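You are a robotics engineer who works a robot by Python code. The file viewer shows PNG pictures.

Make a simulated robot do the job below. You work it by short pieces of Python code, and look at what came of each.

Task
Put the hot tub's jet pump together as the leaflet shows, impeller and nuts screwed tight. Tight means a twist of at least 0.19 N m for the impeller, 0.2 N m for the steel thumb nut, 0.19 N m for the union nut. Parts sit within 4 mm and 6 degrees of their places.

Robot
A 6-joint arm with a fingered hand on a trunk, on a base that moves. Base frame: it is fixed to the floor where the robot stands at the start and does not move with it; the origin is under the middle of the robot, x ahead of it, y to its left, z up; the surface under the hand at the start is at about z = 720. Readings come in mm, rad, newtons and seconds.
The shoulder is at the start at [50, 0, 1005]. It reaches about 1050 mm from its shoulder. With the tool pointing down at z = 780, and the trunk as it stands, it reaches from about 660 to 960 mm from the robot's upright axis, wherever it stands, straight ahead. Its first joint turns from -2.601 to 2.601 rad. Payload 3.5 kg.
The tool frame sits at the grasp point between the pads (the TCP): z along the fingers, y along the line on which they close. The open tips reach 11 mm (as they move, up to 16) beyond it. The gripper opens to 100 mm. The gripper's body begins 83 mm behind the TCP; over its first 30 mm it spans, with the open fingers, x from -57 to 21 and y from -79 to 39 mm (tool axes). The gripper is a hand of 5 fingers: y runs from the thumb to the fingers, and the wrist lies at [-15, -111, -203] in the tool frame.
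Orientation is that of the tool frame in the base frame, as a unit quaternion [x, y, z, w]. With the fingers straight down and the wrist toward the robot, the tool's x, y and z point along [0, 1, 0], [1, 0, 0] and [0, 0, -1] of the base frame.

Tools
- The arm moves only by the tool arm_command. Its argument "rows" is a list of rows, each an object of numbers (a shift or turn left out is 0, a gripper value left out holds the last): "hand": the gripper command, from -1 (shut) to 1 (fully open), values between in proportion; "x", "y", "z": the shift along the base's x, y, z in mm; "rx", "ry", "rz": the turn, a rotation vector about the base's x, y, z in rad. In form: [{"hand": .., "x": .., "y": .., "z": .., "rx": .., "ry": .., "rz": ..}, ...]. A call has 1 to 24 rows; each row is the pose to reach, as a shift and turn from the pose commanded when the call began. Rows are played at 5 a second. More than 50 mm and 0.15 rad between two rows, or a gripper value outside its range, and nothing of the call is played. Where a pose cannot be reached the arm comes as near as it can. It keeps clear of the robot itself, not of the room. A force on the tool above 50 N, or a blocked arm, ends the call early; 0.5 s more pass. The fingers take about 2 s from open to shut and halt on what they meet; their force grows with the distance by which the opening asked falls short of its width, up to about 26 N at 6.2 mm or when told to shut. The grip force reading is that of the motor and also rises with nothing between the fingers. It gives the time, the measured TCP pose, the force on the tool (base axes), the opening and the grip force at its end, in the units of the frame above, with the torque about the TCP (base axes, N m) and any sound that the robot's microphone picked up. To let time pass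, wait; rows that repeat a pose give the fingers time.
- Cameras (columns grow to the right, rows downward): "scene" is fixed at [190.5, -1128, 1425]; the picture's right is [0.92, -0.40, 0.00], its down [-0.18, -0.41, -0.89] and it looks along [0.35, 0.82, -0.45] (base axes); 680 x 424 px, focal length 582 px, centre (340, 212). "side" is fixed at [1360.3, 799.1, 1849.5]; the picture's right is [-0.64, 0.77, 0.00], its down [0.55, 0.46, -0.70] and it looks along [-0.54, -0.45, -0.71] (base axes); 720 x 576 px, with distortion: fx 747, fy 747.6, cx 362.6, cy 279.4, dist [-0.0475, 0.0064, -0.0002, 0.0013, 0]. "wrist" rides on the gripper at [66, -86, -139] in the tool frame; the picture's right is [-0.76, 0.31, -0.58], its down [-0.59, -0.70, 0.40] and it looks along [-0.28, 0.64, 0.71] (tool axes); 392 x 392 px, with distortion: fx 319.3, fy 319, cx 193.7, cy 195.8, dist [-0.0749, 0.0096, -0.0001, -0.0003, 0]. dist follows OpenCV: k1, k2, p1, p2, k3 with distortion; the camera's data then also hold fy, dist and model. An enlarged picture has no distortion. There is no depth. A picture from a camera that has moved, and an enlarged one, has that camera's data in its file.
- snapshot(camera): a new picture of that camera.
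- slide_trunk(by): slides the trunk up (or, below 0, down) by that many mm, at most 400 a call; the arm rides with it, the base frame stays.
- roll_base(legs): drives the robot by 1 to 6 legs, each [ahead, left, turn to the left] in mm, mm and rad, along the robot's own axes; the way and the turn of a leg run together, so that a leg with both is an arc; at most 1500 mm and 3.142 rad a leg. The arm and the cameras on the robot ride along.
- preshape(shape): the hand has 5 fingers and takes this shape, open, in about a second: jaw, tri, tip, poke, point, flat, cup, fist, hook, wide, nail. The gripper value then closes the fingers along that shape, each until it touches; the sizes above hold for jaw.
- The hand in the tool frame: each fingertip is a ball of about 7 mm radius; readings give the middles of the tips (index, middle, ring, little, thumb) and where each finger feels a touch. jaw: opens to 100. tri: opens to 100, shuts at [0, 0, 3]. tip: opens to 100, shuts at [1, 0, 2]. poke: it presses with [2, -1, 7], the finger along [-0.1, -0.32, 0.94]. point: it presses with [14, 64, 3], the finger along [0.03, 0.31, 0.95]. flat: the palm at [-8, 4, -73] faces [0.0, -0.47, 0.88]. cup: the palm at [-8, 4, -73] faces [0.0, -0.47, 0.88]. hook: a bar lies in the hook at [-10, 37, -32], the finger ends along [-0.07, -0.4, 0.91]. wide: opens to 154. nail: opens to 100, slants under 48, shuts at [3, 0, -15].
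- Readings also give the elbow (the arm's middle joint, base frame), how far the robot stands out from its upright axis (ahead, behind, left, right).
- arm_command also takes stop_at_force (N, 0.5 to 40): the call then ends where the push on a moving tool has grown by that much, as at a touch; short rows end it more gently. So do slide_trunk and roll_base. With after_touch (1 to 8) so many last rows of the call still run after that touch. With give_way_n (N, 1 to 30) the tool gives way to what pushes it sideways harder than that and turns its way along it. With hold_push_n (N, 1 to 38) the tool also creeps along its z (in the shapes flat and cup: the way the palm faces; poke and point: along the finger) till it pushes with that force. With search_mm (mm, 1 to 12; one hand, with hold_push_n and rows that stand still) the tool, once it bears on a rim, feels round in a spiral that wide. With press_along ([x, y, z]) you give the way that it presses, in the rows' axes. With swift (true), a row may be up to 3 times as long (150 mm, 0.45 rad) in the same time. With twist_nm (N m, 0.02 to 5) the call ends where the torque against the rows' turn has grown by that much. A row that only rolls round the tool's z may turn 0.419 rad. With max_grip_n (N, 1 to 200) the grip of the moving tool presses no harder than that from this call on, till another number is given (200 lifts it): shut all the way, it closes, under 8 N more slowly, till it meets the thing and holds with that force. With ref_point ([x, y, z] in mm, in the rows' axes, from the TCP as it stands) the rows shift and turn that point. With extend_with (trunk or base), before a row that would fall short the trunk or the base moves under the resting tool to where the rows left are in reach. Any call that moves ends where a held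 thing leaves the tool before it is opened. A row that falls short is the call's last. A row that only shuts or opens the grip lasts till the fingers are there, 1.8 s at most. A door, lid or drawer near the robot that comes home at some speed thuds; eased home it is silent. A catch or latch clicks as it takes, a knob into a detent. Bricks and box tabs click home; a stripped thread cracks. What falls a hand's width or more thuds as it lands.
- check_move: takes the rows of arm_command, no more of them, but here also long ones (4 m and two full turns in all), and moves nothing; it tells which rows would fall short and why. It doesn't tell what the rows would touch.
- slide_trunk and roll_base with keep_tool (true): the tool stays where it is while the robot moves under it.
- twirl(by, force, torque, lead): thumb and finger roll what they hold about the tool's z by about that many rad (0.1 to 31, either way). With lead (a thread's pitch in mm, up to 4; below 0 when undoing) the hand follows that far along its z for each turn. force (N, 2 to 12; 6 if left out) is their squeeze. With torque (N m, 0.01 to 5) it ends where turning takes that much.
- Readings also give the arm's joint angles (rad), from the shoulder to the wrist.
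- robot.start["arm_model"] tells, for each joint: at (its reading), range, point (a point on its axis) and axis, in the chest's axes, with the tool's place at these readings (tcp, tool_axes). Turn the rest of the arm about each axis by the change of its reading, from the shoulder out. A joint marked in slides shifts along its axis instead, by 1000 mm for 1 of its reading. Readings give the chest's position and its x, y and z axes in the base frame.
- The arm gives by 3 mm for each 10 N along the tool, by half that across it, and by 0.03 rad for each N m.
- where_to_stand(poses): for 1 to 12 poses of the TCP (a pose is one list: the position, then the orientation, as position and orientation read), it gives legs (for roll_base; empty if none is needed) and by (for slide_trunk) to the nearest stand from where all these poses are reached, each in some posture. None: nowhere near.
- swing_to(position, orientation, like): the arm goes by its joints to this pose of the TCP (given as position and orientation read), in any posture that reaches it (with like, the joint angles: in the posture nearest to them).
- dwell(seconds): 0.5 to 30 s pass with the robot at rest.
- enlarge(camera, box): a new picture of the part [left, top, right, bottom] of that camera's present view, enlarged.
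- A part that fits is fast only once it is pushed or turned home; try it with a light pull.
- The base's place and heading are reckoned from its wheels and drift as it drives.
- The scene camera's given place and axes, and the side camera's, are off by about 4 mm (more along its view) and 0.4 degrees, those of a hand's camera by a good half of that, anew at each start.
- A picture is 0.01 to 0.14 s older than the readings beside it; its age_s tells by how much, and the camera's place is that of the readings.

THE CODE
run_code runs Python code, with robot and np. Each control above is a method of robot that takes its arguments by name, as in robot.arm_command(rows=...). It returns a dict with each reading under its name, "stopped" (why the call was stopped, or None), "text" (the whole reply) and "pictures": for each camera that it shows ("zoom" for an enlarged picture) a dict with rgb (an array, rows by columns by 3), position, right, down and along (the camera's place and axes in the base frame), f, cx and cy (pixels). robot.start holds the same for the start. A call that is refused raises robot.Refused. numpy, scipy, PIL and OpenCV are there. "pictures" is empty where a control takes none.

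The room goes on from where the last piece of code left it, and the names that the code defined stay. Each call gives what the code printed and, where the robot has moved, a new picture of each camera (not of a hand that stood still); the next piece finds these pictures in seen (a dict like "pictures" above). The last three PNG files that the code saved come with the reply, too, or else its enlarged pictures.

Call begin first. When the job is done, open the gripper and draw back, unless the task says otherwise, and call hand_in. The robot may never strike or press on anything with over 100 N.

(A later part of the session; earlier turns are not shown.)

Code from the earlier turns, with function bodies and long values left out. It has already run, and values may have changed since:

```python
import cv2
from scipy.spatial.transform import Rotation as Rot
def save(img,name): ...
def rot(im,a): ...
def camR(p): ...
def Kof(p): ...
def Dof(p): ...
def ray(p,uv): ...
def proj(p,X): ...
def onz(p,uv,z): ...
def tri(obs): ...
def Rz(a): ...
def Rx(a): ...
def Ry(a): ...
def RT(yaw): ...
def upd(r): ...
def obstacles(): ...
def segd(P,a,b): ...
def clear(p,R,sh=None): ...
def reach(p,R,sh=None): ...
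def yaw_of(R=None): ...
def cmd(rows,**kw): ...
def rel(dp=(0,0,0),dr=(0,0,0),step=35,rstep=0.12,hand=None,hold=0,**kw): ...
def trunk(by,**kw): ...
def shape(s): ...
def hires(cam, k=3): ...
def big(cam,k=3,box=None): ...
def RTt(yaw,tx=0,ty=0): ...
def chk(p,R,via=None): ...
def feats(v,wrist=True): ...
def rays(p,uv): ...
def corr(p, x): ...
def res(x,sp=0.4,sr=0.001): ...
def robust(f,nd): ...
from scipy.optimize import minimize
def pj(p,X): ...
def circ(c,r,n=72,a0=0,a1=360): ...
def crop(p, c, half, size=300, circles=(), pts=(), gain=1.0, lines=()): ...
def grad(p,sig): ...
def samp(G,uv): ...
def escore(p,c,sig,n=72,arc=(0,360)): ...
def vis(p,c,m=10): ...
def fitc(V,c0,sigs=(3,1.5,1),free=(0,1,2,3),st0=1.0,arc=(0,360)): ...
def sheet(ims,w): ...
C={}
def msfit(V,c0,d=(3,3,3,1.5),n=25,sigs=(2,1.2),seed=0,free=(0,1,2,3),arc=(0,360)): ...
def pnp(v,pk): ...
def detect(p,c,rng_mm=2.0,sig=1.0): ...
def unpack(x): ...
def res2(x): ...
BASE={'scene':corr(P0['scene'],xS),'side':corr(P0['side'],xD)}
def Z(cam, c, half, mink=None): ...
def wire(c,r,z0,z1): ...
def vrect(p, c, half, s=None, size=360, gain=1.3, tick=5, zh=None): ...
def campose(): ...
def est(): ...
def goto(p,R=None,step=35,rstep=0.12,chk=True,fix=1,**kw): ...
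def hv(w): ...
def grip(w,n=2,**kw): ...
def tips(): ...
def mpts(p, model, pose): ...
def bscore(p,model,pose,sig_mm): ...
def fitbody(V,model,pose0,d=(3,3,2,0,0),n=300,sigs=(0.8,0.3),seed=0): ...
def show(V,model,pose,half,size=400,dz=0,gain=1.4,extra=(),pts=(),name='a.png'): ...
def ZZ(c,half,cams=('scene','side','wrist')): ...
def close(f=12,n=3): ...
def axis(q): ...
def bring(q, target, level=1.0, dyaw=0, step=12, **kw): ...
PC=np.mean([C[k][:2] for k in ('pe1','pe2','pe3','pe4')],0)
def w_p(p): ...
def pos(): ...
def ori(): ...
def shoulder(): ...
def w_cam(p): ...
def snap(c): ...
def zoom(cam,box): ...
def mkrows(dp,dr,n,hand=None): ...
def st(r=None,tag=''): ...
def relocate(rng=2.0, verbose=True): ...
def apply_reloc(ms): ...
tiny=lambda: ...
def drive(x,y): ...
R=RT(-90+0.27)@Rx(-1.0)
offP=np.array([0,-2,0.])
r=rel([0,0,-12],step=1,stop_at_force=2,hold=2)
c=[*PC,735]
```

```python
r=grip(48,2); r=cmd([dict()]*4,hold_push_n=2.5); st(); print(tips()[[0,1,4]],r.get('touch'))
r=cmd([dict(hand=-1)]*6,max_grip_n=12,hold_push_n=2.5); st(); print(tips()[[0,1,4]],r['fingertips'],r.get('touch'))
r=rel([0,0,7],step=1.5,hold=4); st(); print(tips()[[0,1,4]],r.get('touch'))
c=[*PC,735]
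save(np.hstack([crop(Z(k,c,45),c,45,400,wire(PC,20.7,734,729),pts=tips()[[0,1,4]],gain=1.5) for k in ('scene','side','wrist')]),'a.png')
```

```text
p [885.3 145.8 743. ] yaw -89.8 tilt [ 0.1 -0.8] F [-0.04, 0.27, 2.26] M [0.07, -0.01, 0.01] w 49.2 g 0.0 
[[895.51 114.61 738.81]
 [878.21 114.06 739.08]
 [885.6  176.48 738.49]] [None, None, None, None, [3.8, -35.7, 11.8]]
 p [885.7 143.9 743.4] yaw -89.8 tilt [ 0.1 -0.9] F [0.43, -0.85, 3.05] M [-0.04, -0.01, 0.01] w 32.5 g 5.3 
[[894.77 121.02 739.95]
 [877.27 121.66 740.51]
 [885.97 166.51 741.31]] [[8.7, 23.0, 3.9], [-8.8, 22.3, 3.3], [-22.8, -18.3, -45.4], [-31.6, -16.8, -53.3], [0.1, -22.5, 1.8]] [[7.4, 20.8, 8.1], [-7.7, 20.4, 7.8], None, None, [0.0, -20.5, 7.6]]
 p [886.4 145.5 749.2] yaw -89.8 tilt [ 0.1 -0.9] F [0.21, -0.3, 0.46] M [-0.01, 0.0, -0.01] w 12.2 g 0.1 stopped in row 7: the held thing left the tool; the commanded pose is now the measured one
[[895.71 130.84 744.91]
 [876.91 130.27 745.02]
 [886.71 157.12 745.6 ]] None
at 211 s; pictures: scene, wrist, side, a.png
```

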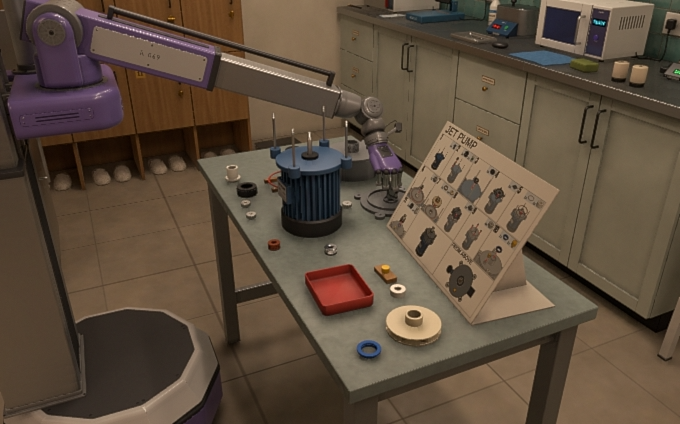

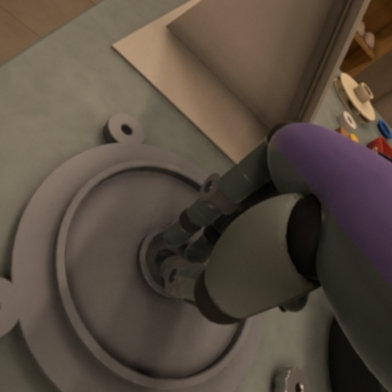

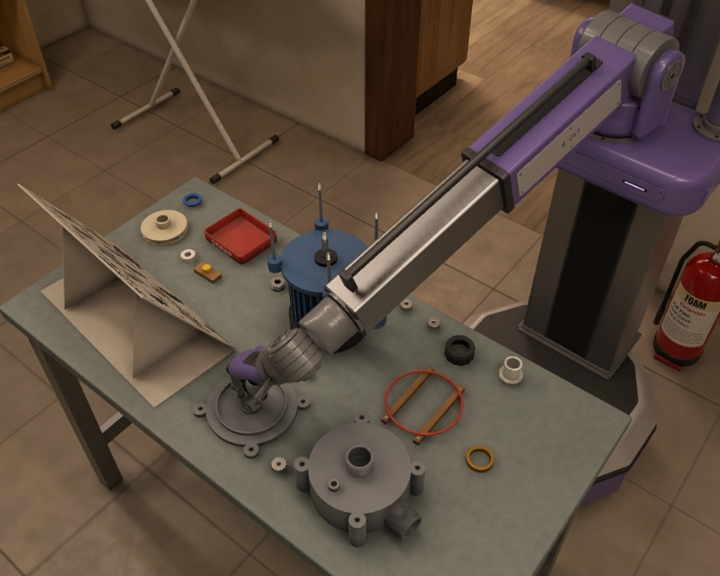

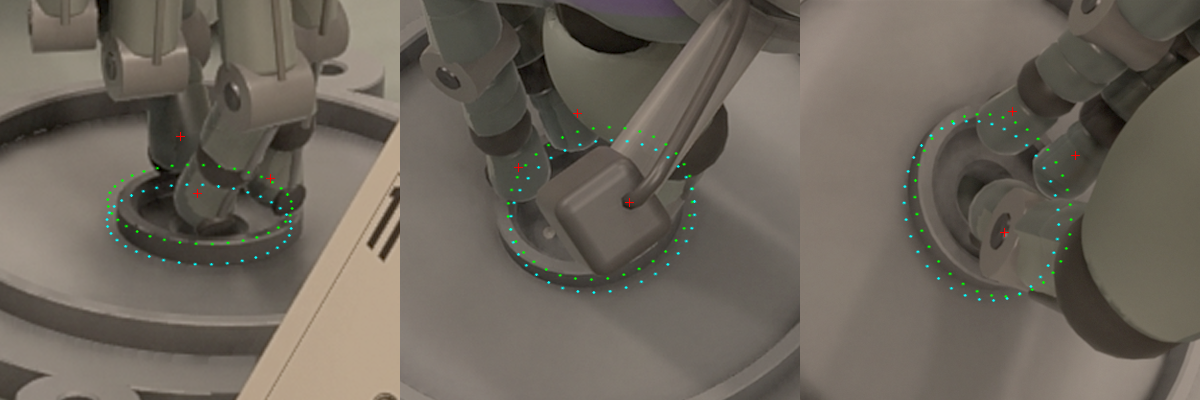

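```python
rel([0,0,60],step=15); goto([860,200,950],-70); goto([800,260,1040],-23)
shape('nail'); ims=[]
for w in [56,48,41,30,15]:
    r=grip(w,2,max_grip_n=200); print(w,r['gripper_width'],r['fingertips'][0],r['fingertips'][4])
    p,R=est(); c=p+[0,0,8]; ims.append(vrect(Z('scene',c,50),c,48,size=480,zh=28,gain=1.5))
print(p)
shape('tri'); r=grip(41,2); ims.append(vrect(Z('scene',c,50),c,48,size=480,zh=28,gain=1.5)); print(r['fingertips'])
save(sheet(ims,3),'a.png')
```

```text
56 56.6 [0.7, 31.9, -8.0] [0.3, -32.7, -9.6]
48 47.5 [0.5, 30.8, -13.7] [0.1, -30.9, -13.0]
41 40.3 [2.0, 28.2, -14.1] [2.9, -27.5, -14.1]
30 30.4 [2.6, 21.8, -13.6] [2.0, -23.1, -15.1]
15 15.5 [3.1, 14.8, -14.3] [2.6, -14.8, -14.5]
[ 799.43  258.85 1039.41]
[[7.5, 28.0, 4.3], [-8.1, 28.1, 4.2], [-24.5, -17.3, -40.7], [-32.6, -15.6, -49.6], [-0.2, -29.4, 3.3]]
at 227 s; pictures: scene, wrist, side, a.png
```

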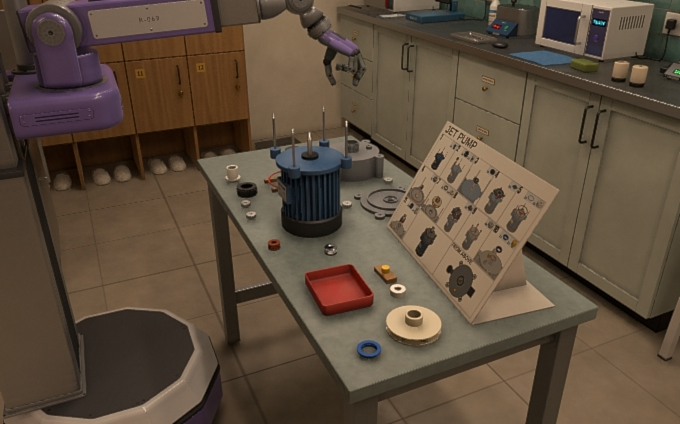

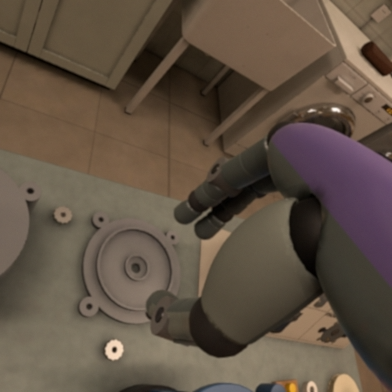

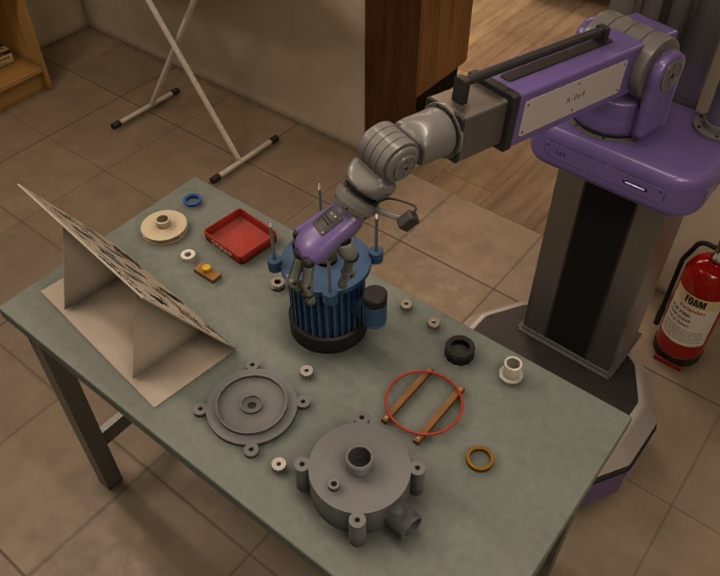

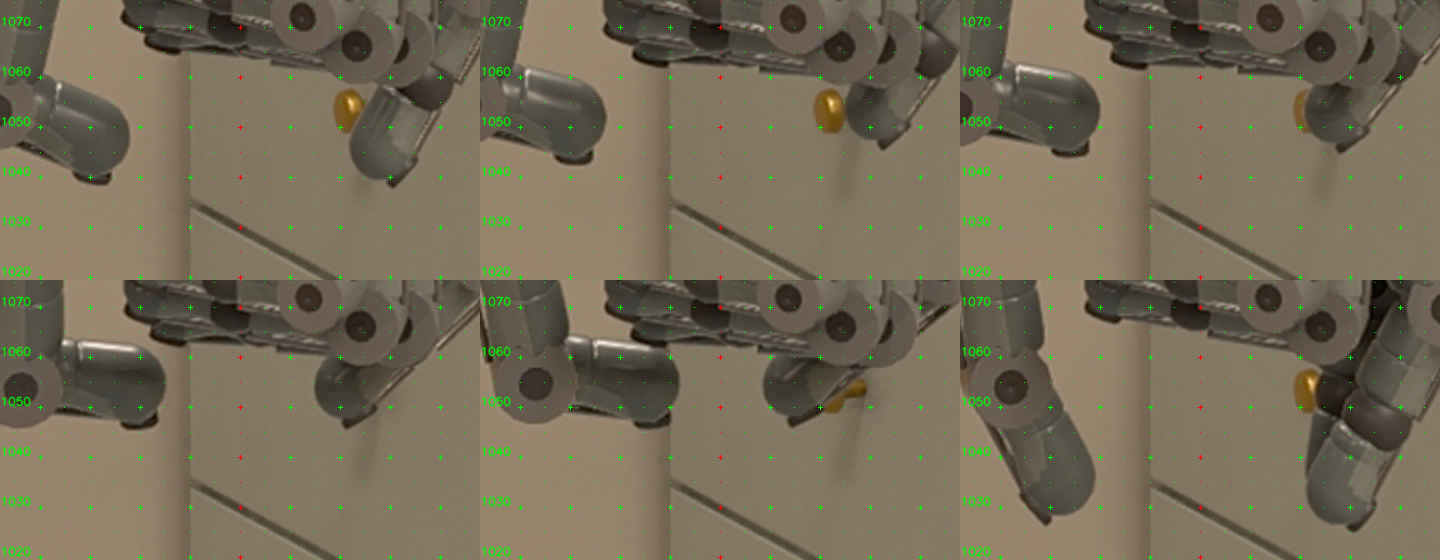

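```python
def ears(c,yaw,z,r=93.0): return np.array([[c[0]+r*np.cos(np.radians(45+90*i+yaw)),c[1]+r*np.sin(np.radians(45+90*i+yaw)),z] for i in range(4)])
def rot6(q): return (Rot.from_rotvec(np.cross([0,0,1.],axis(q)))*Rot.from_euler('z',q[5],degrees=True))
def fit6(V,circles,q0,d=(3,3,0,0,0,2),n=300,sigs=(0.8,0.25),seed=0):
    # circles: (x,y,z,r) in the part's own frame; q: x,y,z,lean x,lean y,yaw
    P=[];T=[];Wt=[]
    for c in circles:
        m=int(np.clip(c[3]*3,24,90)); a=np.linspace(0,2*np.pi,m,endpoint=False); P.append(np.array(c[:3])+c[3]*np.c_[np.cos(a),np.sin(a),0*a]); T.append(np.c_[-np.sin(a),np.cos(a),0*a])
    P=np.vstack(P);T=np.vstack(T); q0=np.array(q0,float); d=np.array(d,float); fr=np.nonzero(d)[0]; rng=np.random.default_rng(seed)
    for p in V: p['sc']=p['f']/np.linalg.norm(q0[:3]-p['position'])
    def f(q,sg):
        Rr=rot6(q); X=Rr.apply(P)+q[:3]; X2=X+0.2*Rr.apply(T); s=0
        for p in V:
            uv=pj(p,X); t=pj(p,X2)-uv; t/=np.linalg.norm(t,axis=1)[:,None]; gx,gy=grad(p,round(max(0.9,sg*p['sc']),1))
            s+=np.sqrt(np.linalg.norm(samp(gx,uv)*t[:,1:2]-samp(gy,uv)*t[:,0:1],axis=1)+0.01).mean()
        return s/len(V)
    cand=[q0]+[q0+d*rng.uniform(-1,1,6) for _ in range(n)]; scs=[f(q,sigs[0]) for q in cand]; out=[]
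    for i in np.argsort(scs)[-4:]:
        q=cand[i].copy()
        for k,sg in enumerate(sigs):
            def g(x):
                qq=q.copy(); qq[fr]=x; return -f(qq,sg)
            o=minimize(g,q[fr],method='Nelder-Mead',options=dict(initial_simplex=np.vstack([q[fr],q[fr]+np.eye(len(fr))*0.6/(1+k)]),xatol=0.02,fatol=1e-4)); q[fr]=o.x
        out.append((-o.fun,q))
    s,q=max(out,key=lambda t:t[0]); return q,s
def show6(V,circles,q,half,size=500,dz=0,pts=(),name='a.png',gain=1.4,c=None):
    X=np.vstack([rot6(q).apply(circ(c_[:3],c_[3],int(np.clip(c_[3]*1.5,12,60))))+q[:3] for c_ in circles]); c=np.array(q[:3])+[0,0,dz] if c is None else np.array(c,float); ims=[]
    for p in V:
        im=crop(p,c,half,size,pts=pts,gain=gain); uv=pj(p,c)[0]; s=size/(2*half*p['f']/((c-p['position'])@camR(p)[2]))
        for u in (pj(p,X)-uv)*s+size/2-0.5: cv2.circle(im,(int(u[0]*16),int(u[1]*16)),10,(0,255,0),-1,cv2.LINE_AA,4)
        ims.append(im)
    im=np.hstack(ims)
    if name: save(im,name)
    return im
Mpl=[(*e,3.8) for e in ears([0,0],0,9)]+[(0,0,9.3,82.8)]
V=ZZ([*PC,730],115); q,s=fit6(V,Mpl,[*PC,719.8,0,0,0.3],(5,5,0,0,0,3),n=800); print(q,s); PQ=q.copy()
# heights of ring and boss
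zs=Z('scene',[PQ[0]-63,PQ[1]+22,733],30); zs2=Z('scene',[*PQ[:2],733],30)
d=PQ[:3]-BASE['scene']['position']; d[2]=0; d/=np.linalg.norm(d); e=np.array([d[1],-d[0],0])
c1=np.r_[PQ[:2],730]-e*70; c2=np.r_[PQ[:2],730]
save(np.hstack([vrect(Z('scene',c1,25),c1,22,size=560,zh=16,tick=2,gain=1.5),vrect(Z('scene',c2,25),c2,24,size=611,zh=16,tick=2,gain=1.5)[:407]]),'b.png')
show6(V,Mpl,q,115,440)
shape('wide')
for h in [0.85,0.8,0.75,0.7,0.65]:
    r=cmd([dict(hand=h)]*2); print(h,r['gripper_width'],r['fingertips'])
```

```text
[887.2  142.6  719.8    0.     0.    -0.26] 1.037979410499702
0.85 143.0 [[6.1, 77.6, -14.6], [-10.3, 78.2, -10.9], [-26.8, 79.3, -14.9], [-44.9, 71.4, -36.7], [0.2, -79.8, -10.6]]
0.8 137.0 [[6.1, 74.5, -13.3], [-10.9, 75.4, -9.1], [-27.3, 75.9, -12.2], [-44.5, 70.3, -34.8], [-0.2, -76.2, -9.0]]
0.75 135.0 [[5.4, 71.9, -10.8], [-11.6, 75.2, -8.3], [-26.6, 74.7, -11.1], [-45.1, 69.3, -34.1], [-0.6, -72.7, -5.9]]
0.7 130.3 [[6.1, 68.7, -9.2], [-10.8, 71.5, -6.1], [-26.9, 72.9, -9.0], [-43.8, 67.8, -32.2], [-0.3, -71.6, -2.7]]
0.65 127.5 [[6.1, 68.7, -9.2], [-11.0, 71.3, -5.0], [-26.2, 71.1, -8.5], [-43.3, 65.9, -29.2], [-0.3, -71.4, -3.9]]
at 232 s; pictures: scene, wrist, side, b.png, a.png
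```

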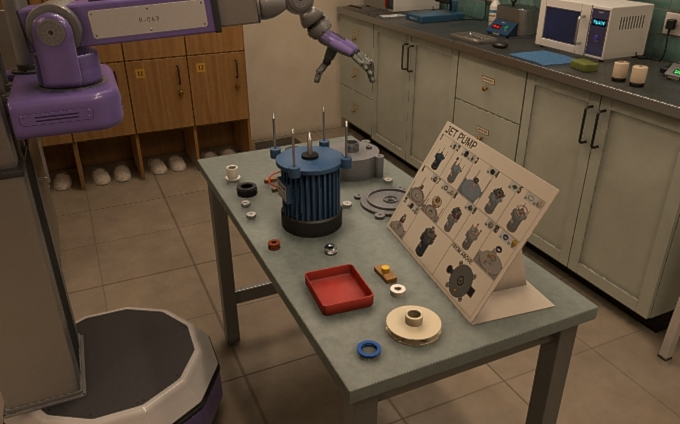

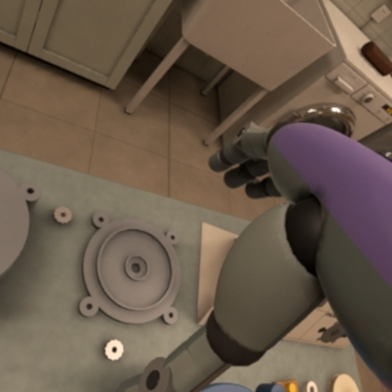

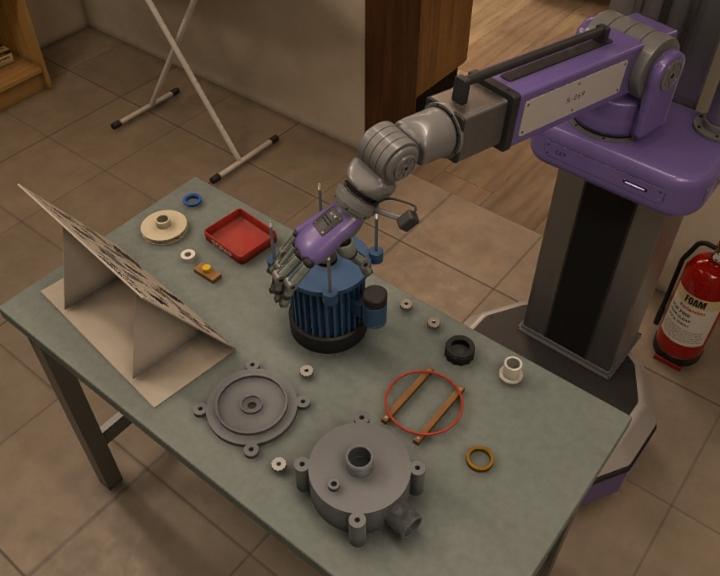

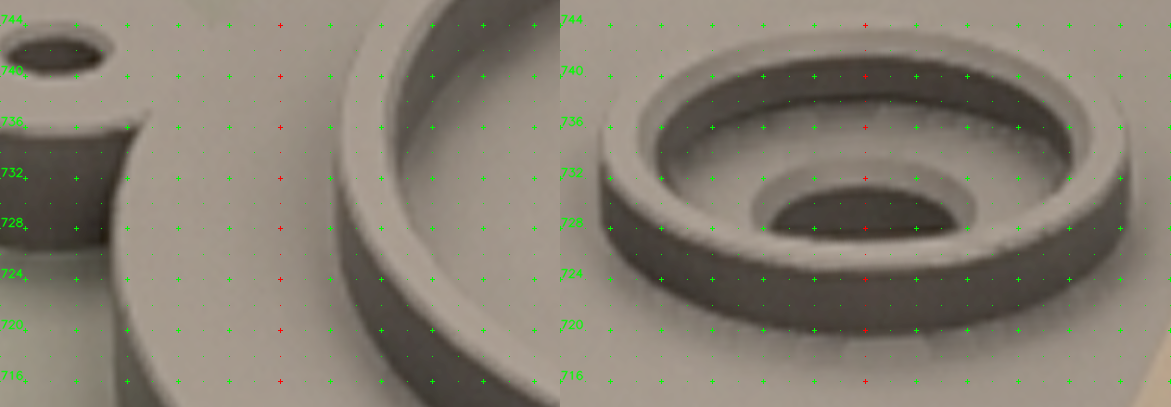

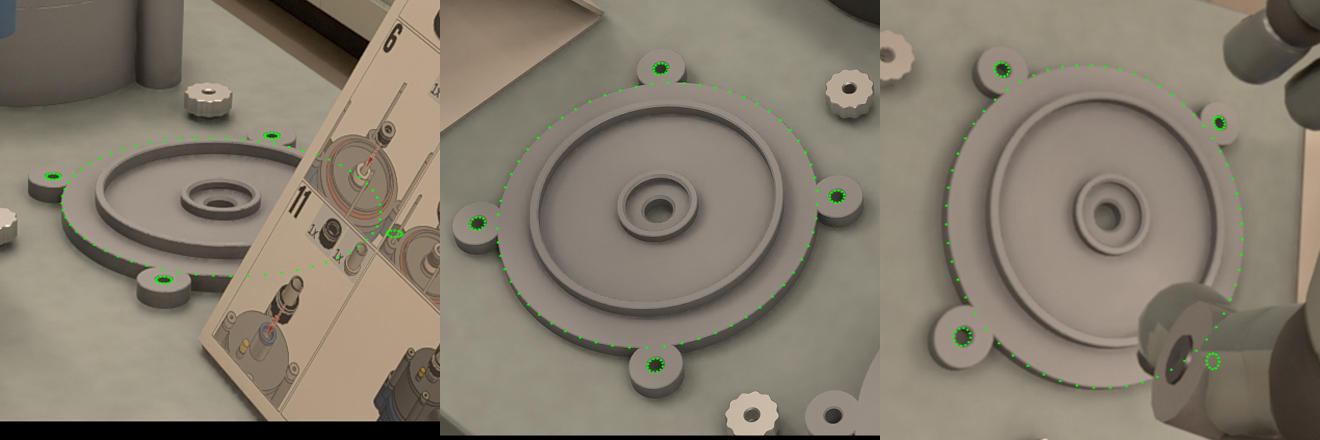

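```python
r=cmd([dict(hand=0.9)]*2); r=cmd([dict(hand=0.78)]*2); print(r['fingertips'])
PC=PQ[:2].copy()
R=RT(-90-0.3)@Rx(1.2)@Ry(-5); print(R.T@[0,0,-1])
offP=np.array([-10,0,-5.])
goto([860,200,1000],-70); goto(np.r_[PC,860]-R@offP,R); goto(np.r_[PC,765]-R@offP,R,step=20); goto(np.r_[PC,747]-R@offP,R,step=8); st()
T=tips(); print(T, np.linalg.norm(T[:,:2]-PC,axis=1))
c=[*PC,740]
save(np.hstack([crop(Z(k,c,90),c,90,480,[(*PC,737,65)],pts=tips(),gain=1.3) for k in ('scene','side','wrist')]),'a.png')
```

```text
[[5.5, 74.0, -12.9], [-11.2, 75.8, -9.0], [-27.3, 76.3, -12.3], [-45.1, 70.1, -36.0], [-0.7, -76.8, -8.5]]
[0.09 0.02 1.  ]
 p [895.8 145.1 741. ] yaw -90.2 tilt [-5.   1.4] F [-0.5, -0.7, 0.4] M [-0.02, 0.02, -0.03] w 136.4 g 0.0 
[[902.69  69.52 752.04]
 [885.7   67.83 749.59]
 [869.96  67.27 754.28]
 [854.33  72.94 779.59]
 [897.29 219.68 751.94]] [74.7  74.78 77.28 77.02 77.74]
at 243 s; pictures: scene, wrist, side, a.png
```

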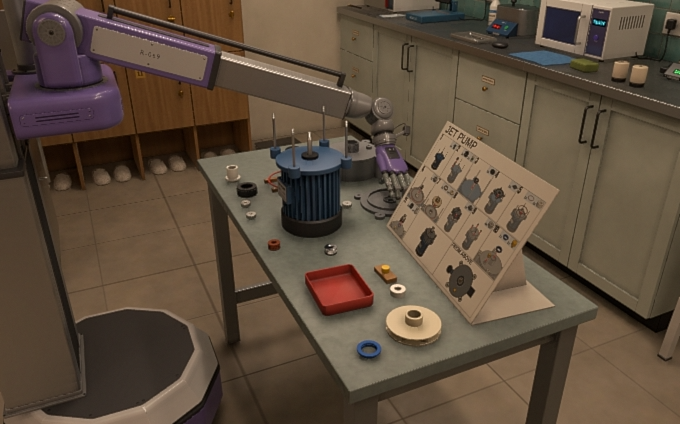

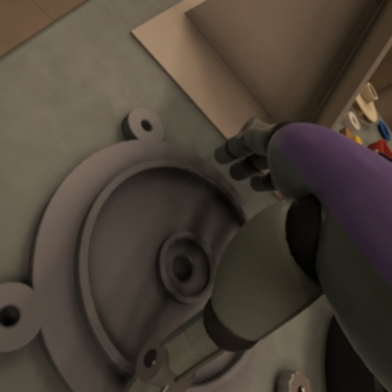

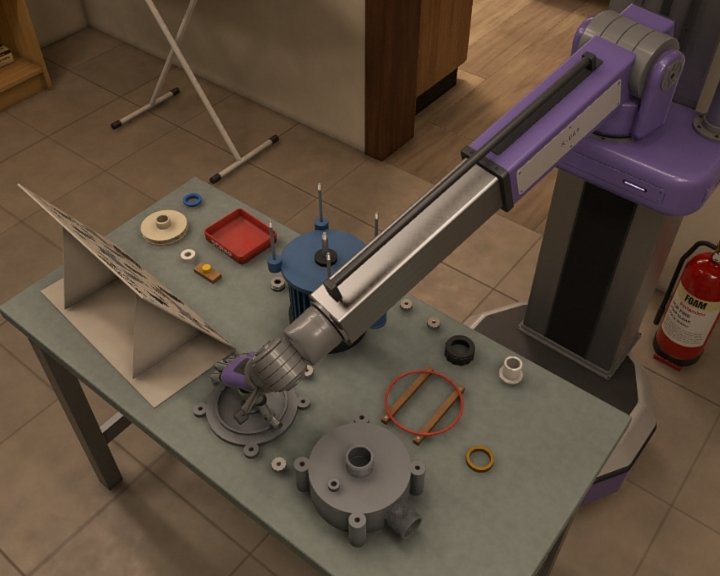

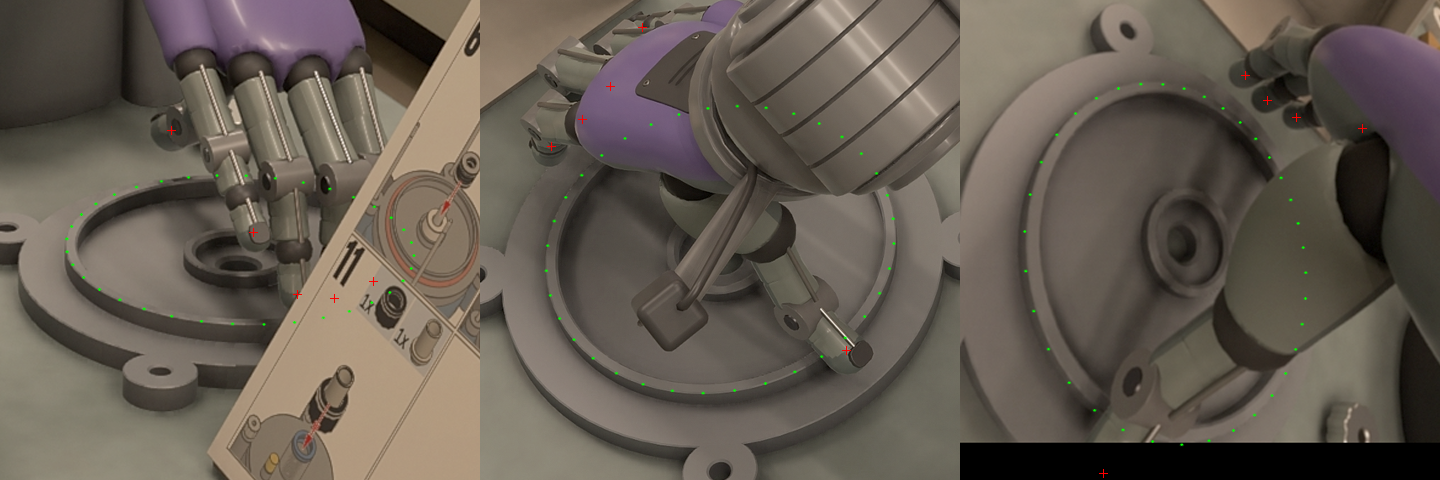

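```python
rel([0,-1.3,-7],step=4); r=rel([0,0,-10],step=0.8,stop_at_force=1.8,hold=2); st(); T=tips(); print(T[:,2],np.linalg.norm(T[:,:2]-PC,axis=1),r.get('touch'))
rel([0,0,2.0],hold=1); st()
r=close(9,6); st(); T=tips(); print(r['fingertips'],T[:,2],np.linalg.norm(T[:,:2]-PC,axis=1))
c=[*PC,740]
save(np.hstack([crop(Z(k,c,90),c,90,480,[(*PC,737,65)],pts=tips(),gain=1.3) for k in ('scene','side','wrist')]),'a.png')
```

```text
p [895.2 141.5 728. ] yaw -90.2 tilt [-5.   1.4] F [-0.1, 0.2, 1.5] M [0.0, 0.06, 0.0] w 136.7 g 0.1 stopped in row 11: the force on the tool changed by as much as was asked; the commanded pose now lies on the row's line, as far along as the tool got
[738.12 735.67 740.36 765.67 738.33] [76.32 76.55 79.1  78.81 77.09] [None, [-10.1, 76.0, -2.0], None, None, [-0.5, -64.9, -8.2]]
 p [894.7 141.7 730.3] yaw -90.2 tilt [-5.   1.4] F [0.6, 0.2, -0.4] M [-0.01, -0.01, -0.01] w 136.1 g 0.0 
closed: w 127.4 g 2.1 tips [[6.9, 72.2, -10.8], [-10.6, 69.0, 0.2], [-0.2, -75.3, -7.9]] touch [None, [-7.8, 72.7, 5.4], None, None, None] 
 p [895.1 138.3 733.3] yaw -90.2 tilt [-4.8 -0. ] F [0.46, -1.55, 4.32] M [-0.6, 0.06, 0.08] w 127.4 g 2.1 
[[6.9, 72.2, -10.8], [-10.6, 69.0, 0.2], [-27.5, 66.6, -5.7], [-44.0, 51.2, -18.4], [-0.2, -75.3, -7.9]] [743.77 734.31 741.65 755.7  741.3 ] [76.62 71.9  72.03 64.11 72.93]
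at 249 s; pictures: scene, wrist, side, a.png
```

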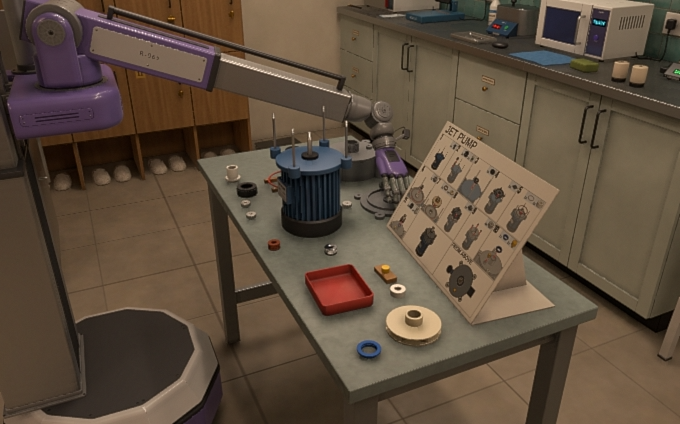

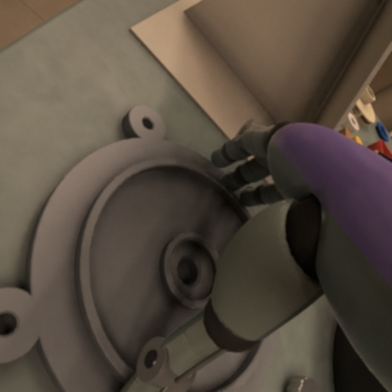

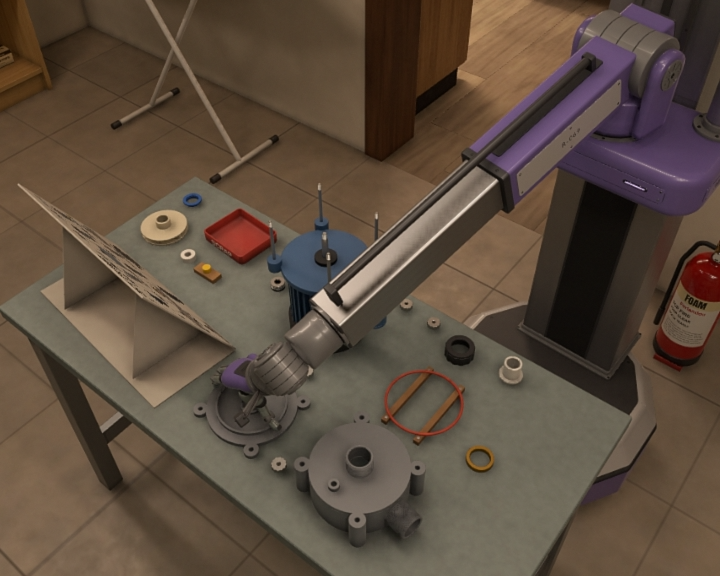

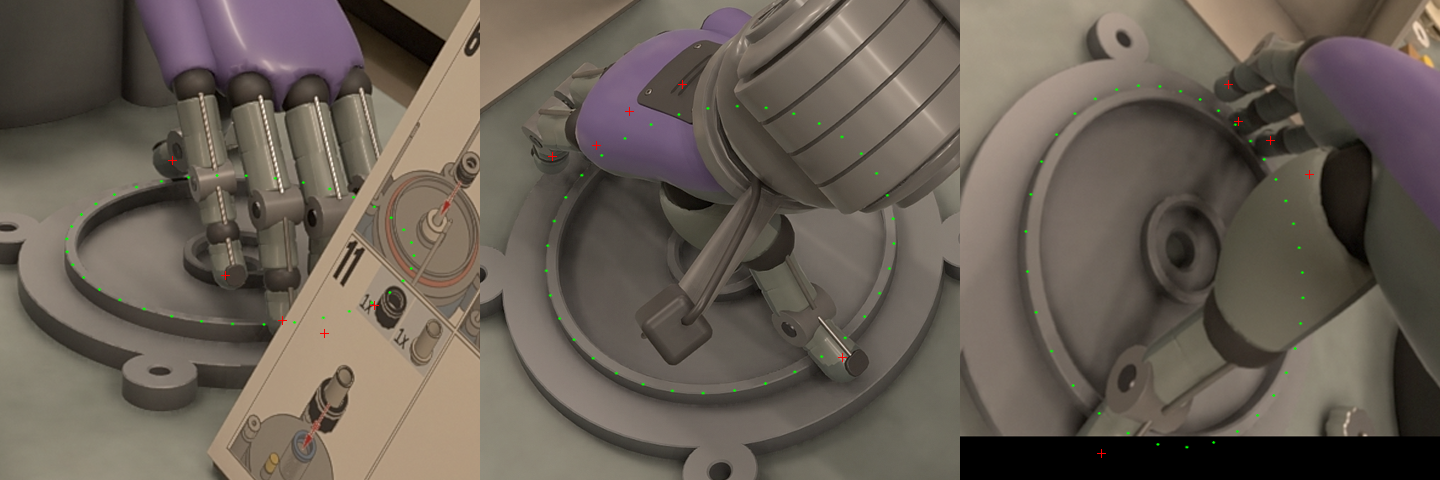

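```python
r=cmd([dict(hand=0.9)]*2); rel([0,0,90],step=15); shape('tri'); grip(32)
def cyl(c,r,zs,n=16): return [[c[0]+r*np.cos(a),c[1]+r*np.sin(a),z] for a in np.linspace(0,2*np.pi,n,endpoint=False) for z in zs]
OB0=obstacles(); VOL=np.array([884.26,395.15])
OBV=np.array(cyl(VOL,83,[790],24)+cyl(VOL,20,[815],8)+[[*C[k][:2],790] for k in ('ve1','ve2','ve3','ve4')])
OBS=np.vstack([OB0,OBV])
goto([890,210,960],-95); trunk(-100); st()
V=ZZ([*PC,730],115,('scene','side')); q,s=fit6(V,Mpl,PQ,(2,2,0,0,0,1),n=100); print(q,s); PQ=q.copy(); PC=q[:2].copy()
psi=-100; R=RT(psi)@Rx(-15); print(R.T@[0,0,-1])
u=np.array([np.cos(np.radians(psi)),np.sin(np.radians(psi))]); mid=np.r_[PC-71.6*u,733.8]; offG=np.array([0,-1.0,3.6])
goto(mid+[0,0,60]-R@offG,R,step=20); goto(mid+[0,0,18]-R@offG,R,step=10); st()
T=tips()[[0,1,4]]; print(T, np.linalg.norm(T[:,:2]-PC,axis=1))
save(np.hstack([crop(Z(k,mid,60),mid+[0,0,10],60,450,[(*PC,737,61),(*PC,729.5,83)],pts=T,gain=1.4) for k in ('scene','side','wrist')]),'a.png')
```

```text
p [889.3 209.8 860.5] yaw -95.2 tilt [-0.2  0.1] F [-1.0, 0.3, -0.7] M [0.01, 0.02, -0.02] w 33.1 g 0.0 
[885.68 139.43 719.8    0.     0.     0.58] 1.0034253264765867
[ 0.   -0.26  0.97]
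 p [897.1 209.  756.1] yaw -99.9 tilt [ -2.7 -14.6] F [0.2, 0.2, -0.7] M [0.02, -0.03, 0.01] w 33.1 g 0.0 
[[902.65 184.87 757.88]
 [884.65 187.61 758.85]
 [902.09 231.   747.12]] [48.5  48.19 93.03]
at 263 s; pictures: scene, wrist, side, a.png
```

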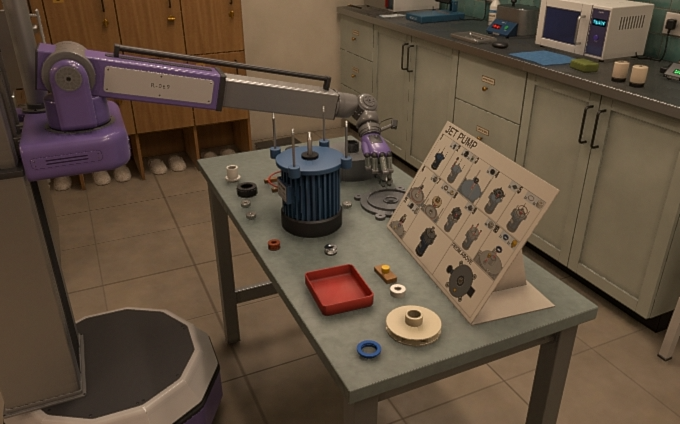

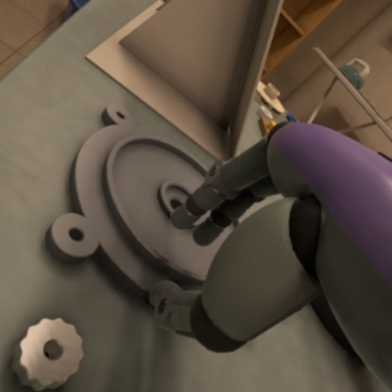

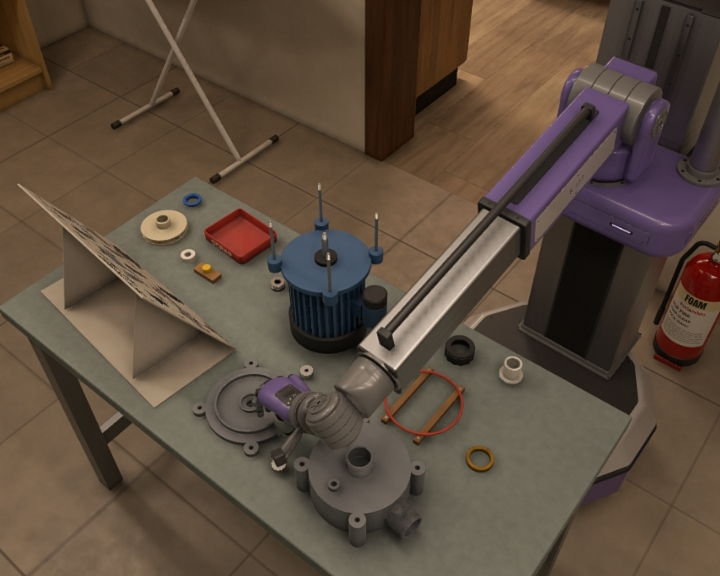

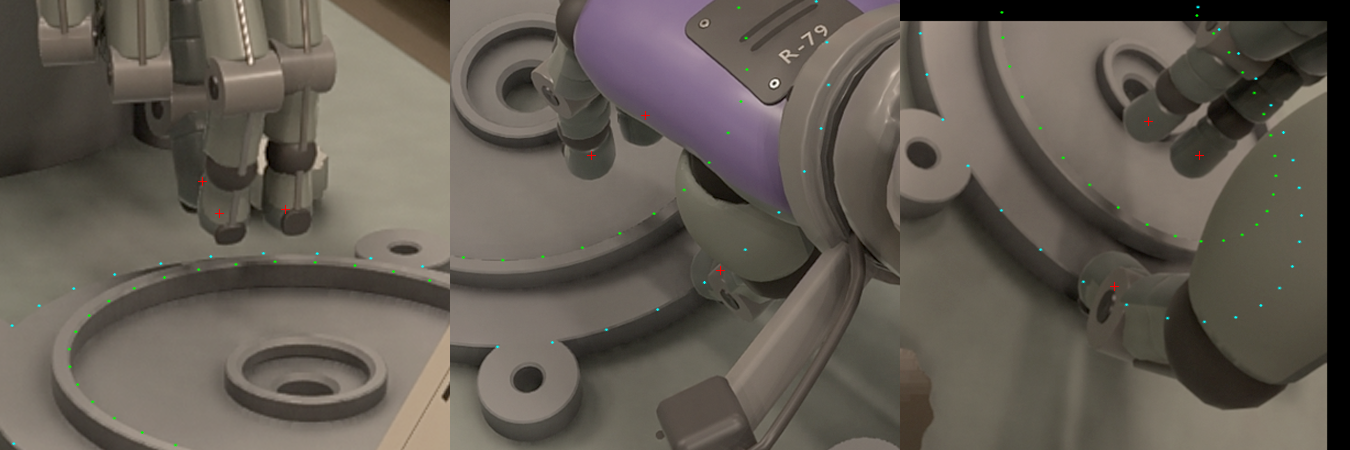

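```python
R=RT(psi)@Rx(-13.5); goto(mid+[0,0.5,8]-R@offG,R,step=5,fix=0)
r=rel([0,0,-12],step=0.8,stop_at_force=1.8,hold=2); st(); T=tips()[[0,1,4]]; print(T[:,2],np.linalg.norm(T[:,:2]-PC,axis=1),r.get('touch'))
rel([0,0,0.6],hold=1)
r=close(18,6); st(); T=tips()[[0,1,4]]; print(T[:,2],np.linalg.norm(T[:,:2]-PC,axis=1))
r=rel([0,0,10],step=1.5,hold=4); st(); print(r['fingertips'],r.get('touch'))
V=ZZ([*PC,735],115); q,s=fit6(V,Mpl,PQ+[0,2,6,0,0,0],(4,4,5,4,4,1),n=1500); print(q,s); show6(V,Mpl,q,115,450);
```

```text
p [898.3 210.2 737.8] yaw -100.3 tilt [ -2.3 -13.2] F [1.1, 0.7, 2.3] M [0.06, 0.0, -0.01] w 31.7 g 0.0 stopped in row 14: the force on the tool changed by as much as was asked; the commanded pose now lies on the row's line, as far along as the tool got
[739.11 740.   729.79] [50.4  49.87 94.26] [None, None, None, None, [4.2, -26.3, 12.3]]
closed: w 14.6 g 18.2 tips [[8.8, 15.0, 4.3], [-9.2, 15.3, 4.2], [0.4, -11.8, 1.5]] touch [[10.1, 10.8, 5.5], [-9.7, 11.7, 4.9], None, None, [-3.8, -11.6, 9.7]] 
 p [898.  211.3 739.5] yaw -100.4 tilt [ -2.3 -12.9] F [-0.22, -0.54, 1.97] M [0.1, -0.05, -0.04] w 14.6 g 18.2 
[738.76 738.87 735.31] [57.48 57.52 83.64]
 p [897.7 210.7 745.2] yaw -100.3 tilt [ -2.3 -13.2] F [-0.3, 0.3, 1.2] M [0.02, -0.01, -0.02] w 10.9 g 5.2 stopped in row 6: the held thing left the tool; the commanded pose is now the measured one
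[[8.9, 7.5, 2.0], [-9.1, 5.2, 1.5], [-23.0, -19.0, -54.5], [-32.3, -17.0, -62.0], [0.8, -1.3, -2.0]] None
[886.46 143.92 719.66   0.08  -0.06   1.02] 0.8128188150020458
at 272 s; pictures: scene, wrist, side, a.png
```

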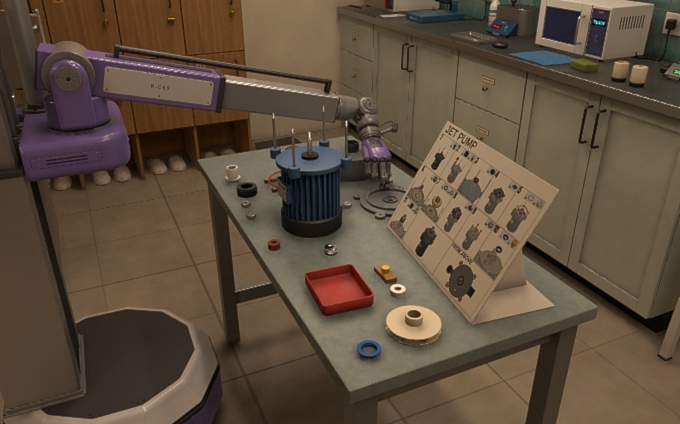

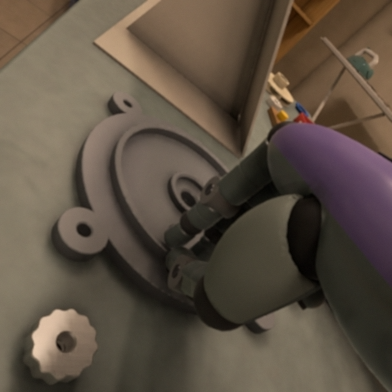

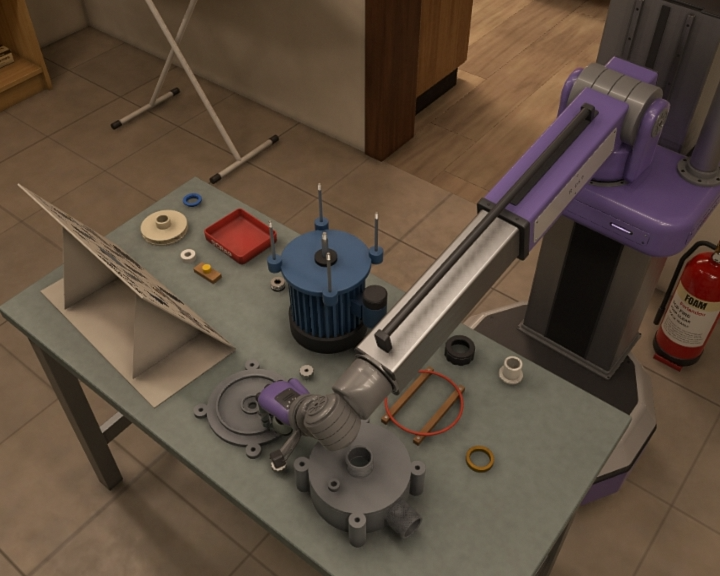

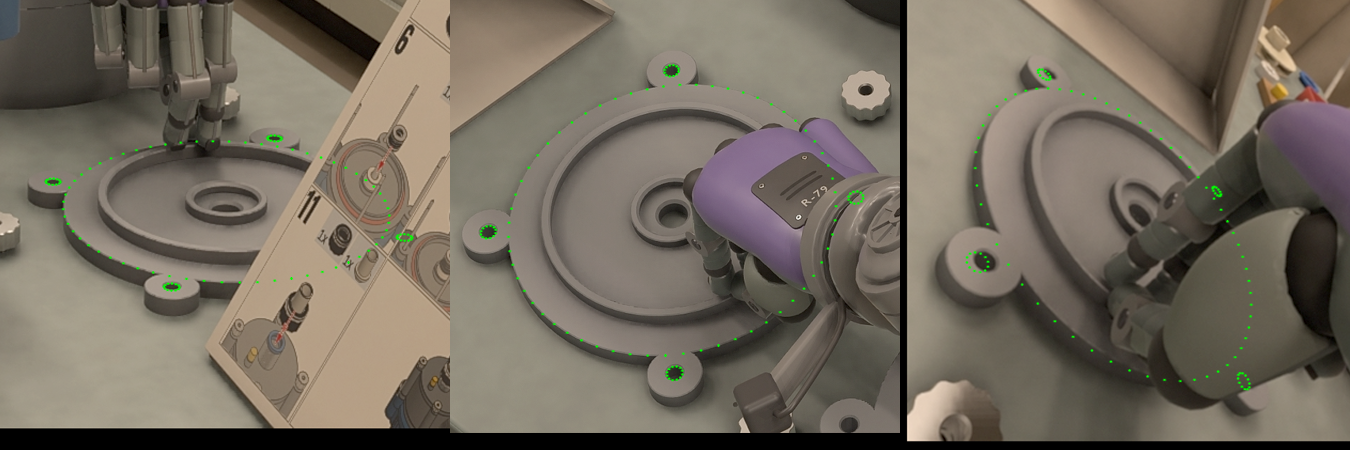

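```python
rel([0,0,50],step=12); r=grip(100); r=grip(92); print(r['fingertips'])
goto([890,180,850],-90); trunk(60)
V=ZZ([*PC,730],115,('scene','side')); q,s=fit6(V,Mpl,[886.5,143.9,719.8,0,0,1],(2,2,0,0,0,1),n=100); print(q,s); PQ=q.copy(); PC=q[:2].copy()
psi=-90+PQ[5]; R=RT(psi)@Rx(-0.5)@Ry(-7); print(R.T@[0,0,-1])
u=np.array([np.cos(np.radians(psi)),np.sin(np.radians(psi))]); mid=np.r_[PC+22*u,737]; offG=np.array([0,-1.0,3.0])
goto(mid+[0,0,50]-R@offG,R,step=20); goto(mid+[0,0,10]-R@offG,R,step=10); st()
T=tips()[[0,1,4]]; print(T, np.linalg.norm(T[:,:2]-PC,axis=1))
r=rel([0,0,-14],step=0.8,stop_at_force=1.8,hold=2); st(); T=tips()[[0,1,4]]; print(T[:,2],np.linalg.norm(T[:,:2]-PC,axis=1),r.get('touch'))
save(np.hstack([crop(Z(k,mid,70),mid+[0,0,5],70,450,[(*PC,737,65),(*PC,735,20.7)],pts=T,gain=1.4) for k in ('scene','side','wrist')]),'a.png')
```

```text
[[8.5, 52.3, 0.4], [-8.4, 52.8, 3.9], [-24.2, -16.4, -40.9], [-32.6, -15.6, -48.0], [0.3, -54.2, 1.9]]
[886.58 143.97 719.8    0.     0.     1.03] 1.1040240879103815
[ 0.12 -0.01  0.99]
 p [887.7 121.  750.2] yaw -88.9 tilt [-7.  -0.5] F [0.6, -0.5, 0.1] M [-0.03, 0.02, 0.0] w 91.2 g 0.1 
[[897.18  69.71 749.26]
 [879.56  68.09 748.32]
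 [886.95 176.04 747.85]] [75.02 76.21 32.06]
 p [887.6 121.9 741.1] yaw -89.0 tilt [-7.  -0.4] F [0.6, 0.5, 0.6] M [0.05, 0.05, -0.04] w 91.1 g 0.1 stopped in row 13: the force on the tool changed by as much as was asked; the commanded pose now lies on the row's line, as far along as the tool got
[740.06 739.09 738.84] [75.35 76.65 31.67] [None, None, None, None, [3.5, -58.9, 10.6]]
at 286 s; pictures: scene, wrist, side, a.png
```

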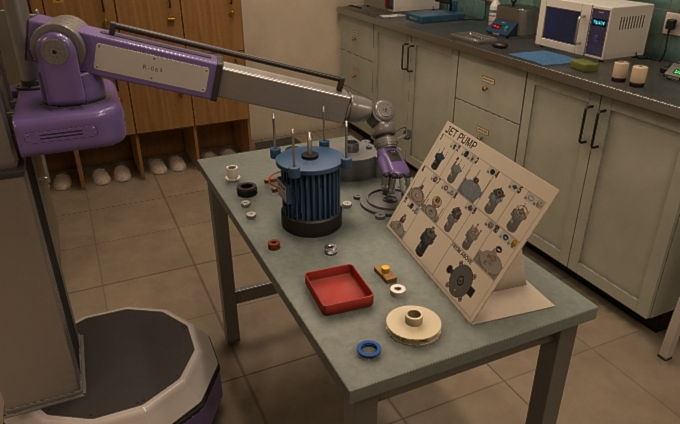

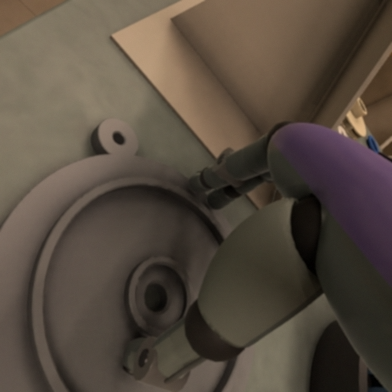

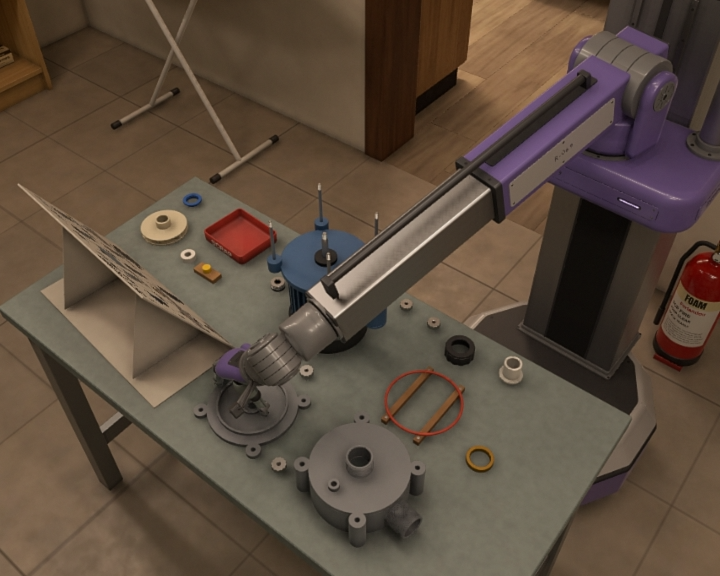

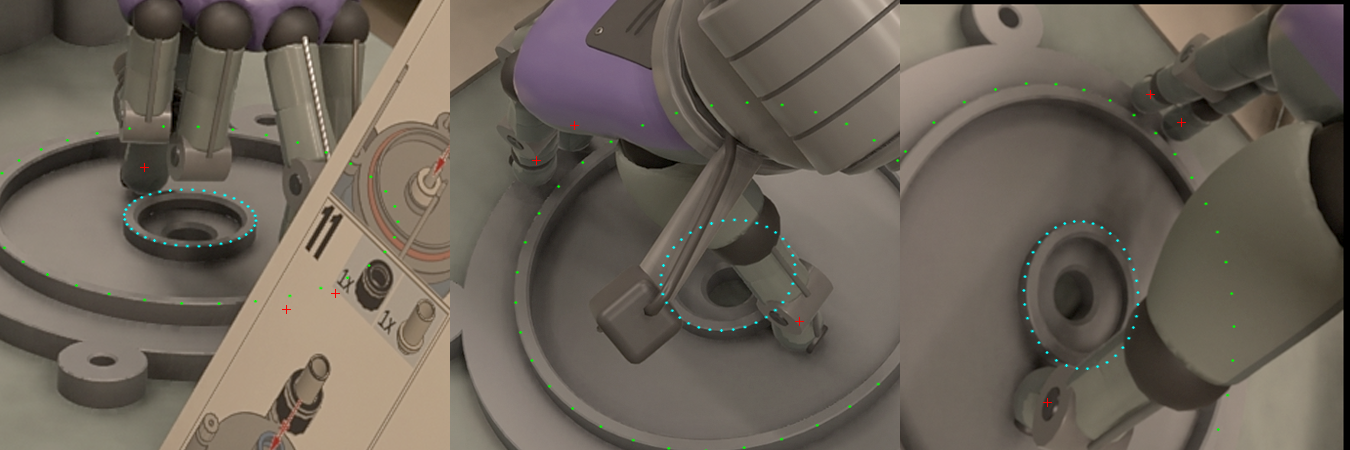

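```python
rel([0,0,20],step=8)
R=RT(psi)@Rx(1.6)@Ry(-7); mid=np.r_[PC-23.4*u,737]; offG=np.array([0,-1.0,3.0])
goto(mid+[0,0,22]-R@offG,R,step=15); goto(mid+[0,0,10]-R@offG,R,step=10); st()
T=tips()[[0,1,4]]; print(T, np.linalg.norm(T[:,:2]-PC,axis=1))
r=rel([0,0,-14],step=0.8,stop_at_force=1.8,hold=2); st(); T=tips()[[0,1,4]]; print(T[:,2],np.linalg.norm(T[:,:2]-PC,axis=1),r.get('touch'))
r=cmd([dict()]*4,hold_push_n=2); st(); T=tips()[[0,1,4]]; print(T[:,2],np.linalg.norm(T[:,:2]-PC,axis=1),r.get('touch'))
save(np.hstack([crop(Z(k,mid,70),mid+[0,0,5],70,450,[(*PC,737,65),(*PC,735,20.7)],pts=T,gain=1.4) for k in ('scene','side','wrist')]),'a.png')
```

```text
p [885.4 165.1 750.1] yaw -89.0 tilt [-7.1  1.5] F [1.0, 0.3, -0.3] M [-0.03, -0.01, 0.0] w 91.1 g 0.0 
[[896.51 113.56 747.43]
 [878.88 111.97 746.47]
 [886.32 219.87 749.88]] [32.   32.91 75.89]
 p [884.6 164.7 740.6] yaw -89.1 tilt [-7.1  1.3] F [-0.1, -0.7, 2.0] M [-0.08, 0.03, 0.03] w 92.6 g 0.1 stopped in row 14: the force on the tool changed by as much as was asked; the commanded pose now lies on the row's line, as far along as the tool got
[738.72 737.05 740.79] [32.26 33.63 75.09] [None, [-3.6, 58.0, 11.2], None, None, None]
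 p [884.6 164.7 740.6] yaw -89.1 tilt [-7.1  1.3] F [0.02, 0.69, 2.15] M [-0.1, 0.0, -0.02] w 92.6 g 0.0 
[738.69 737.02 740.79] [32.24 33.61 75.11] [None, [-4.1, 58.3, 10.9], None, None, None]
at 294 s; pictures: scene, wrist, side, a.png
```

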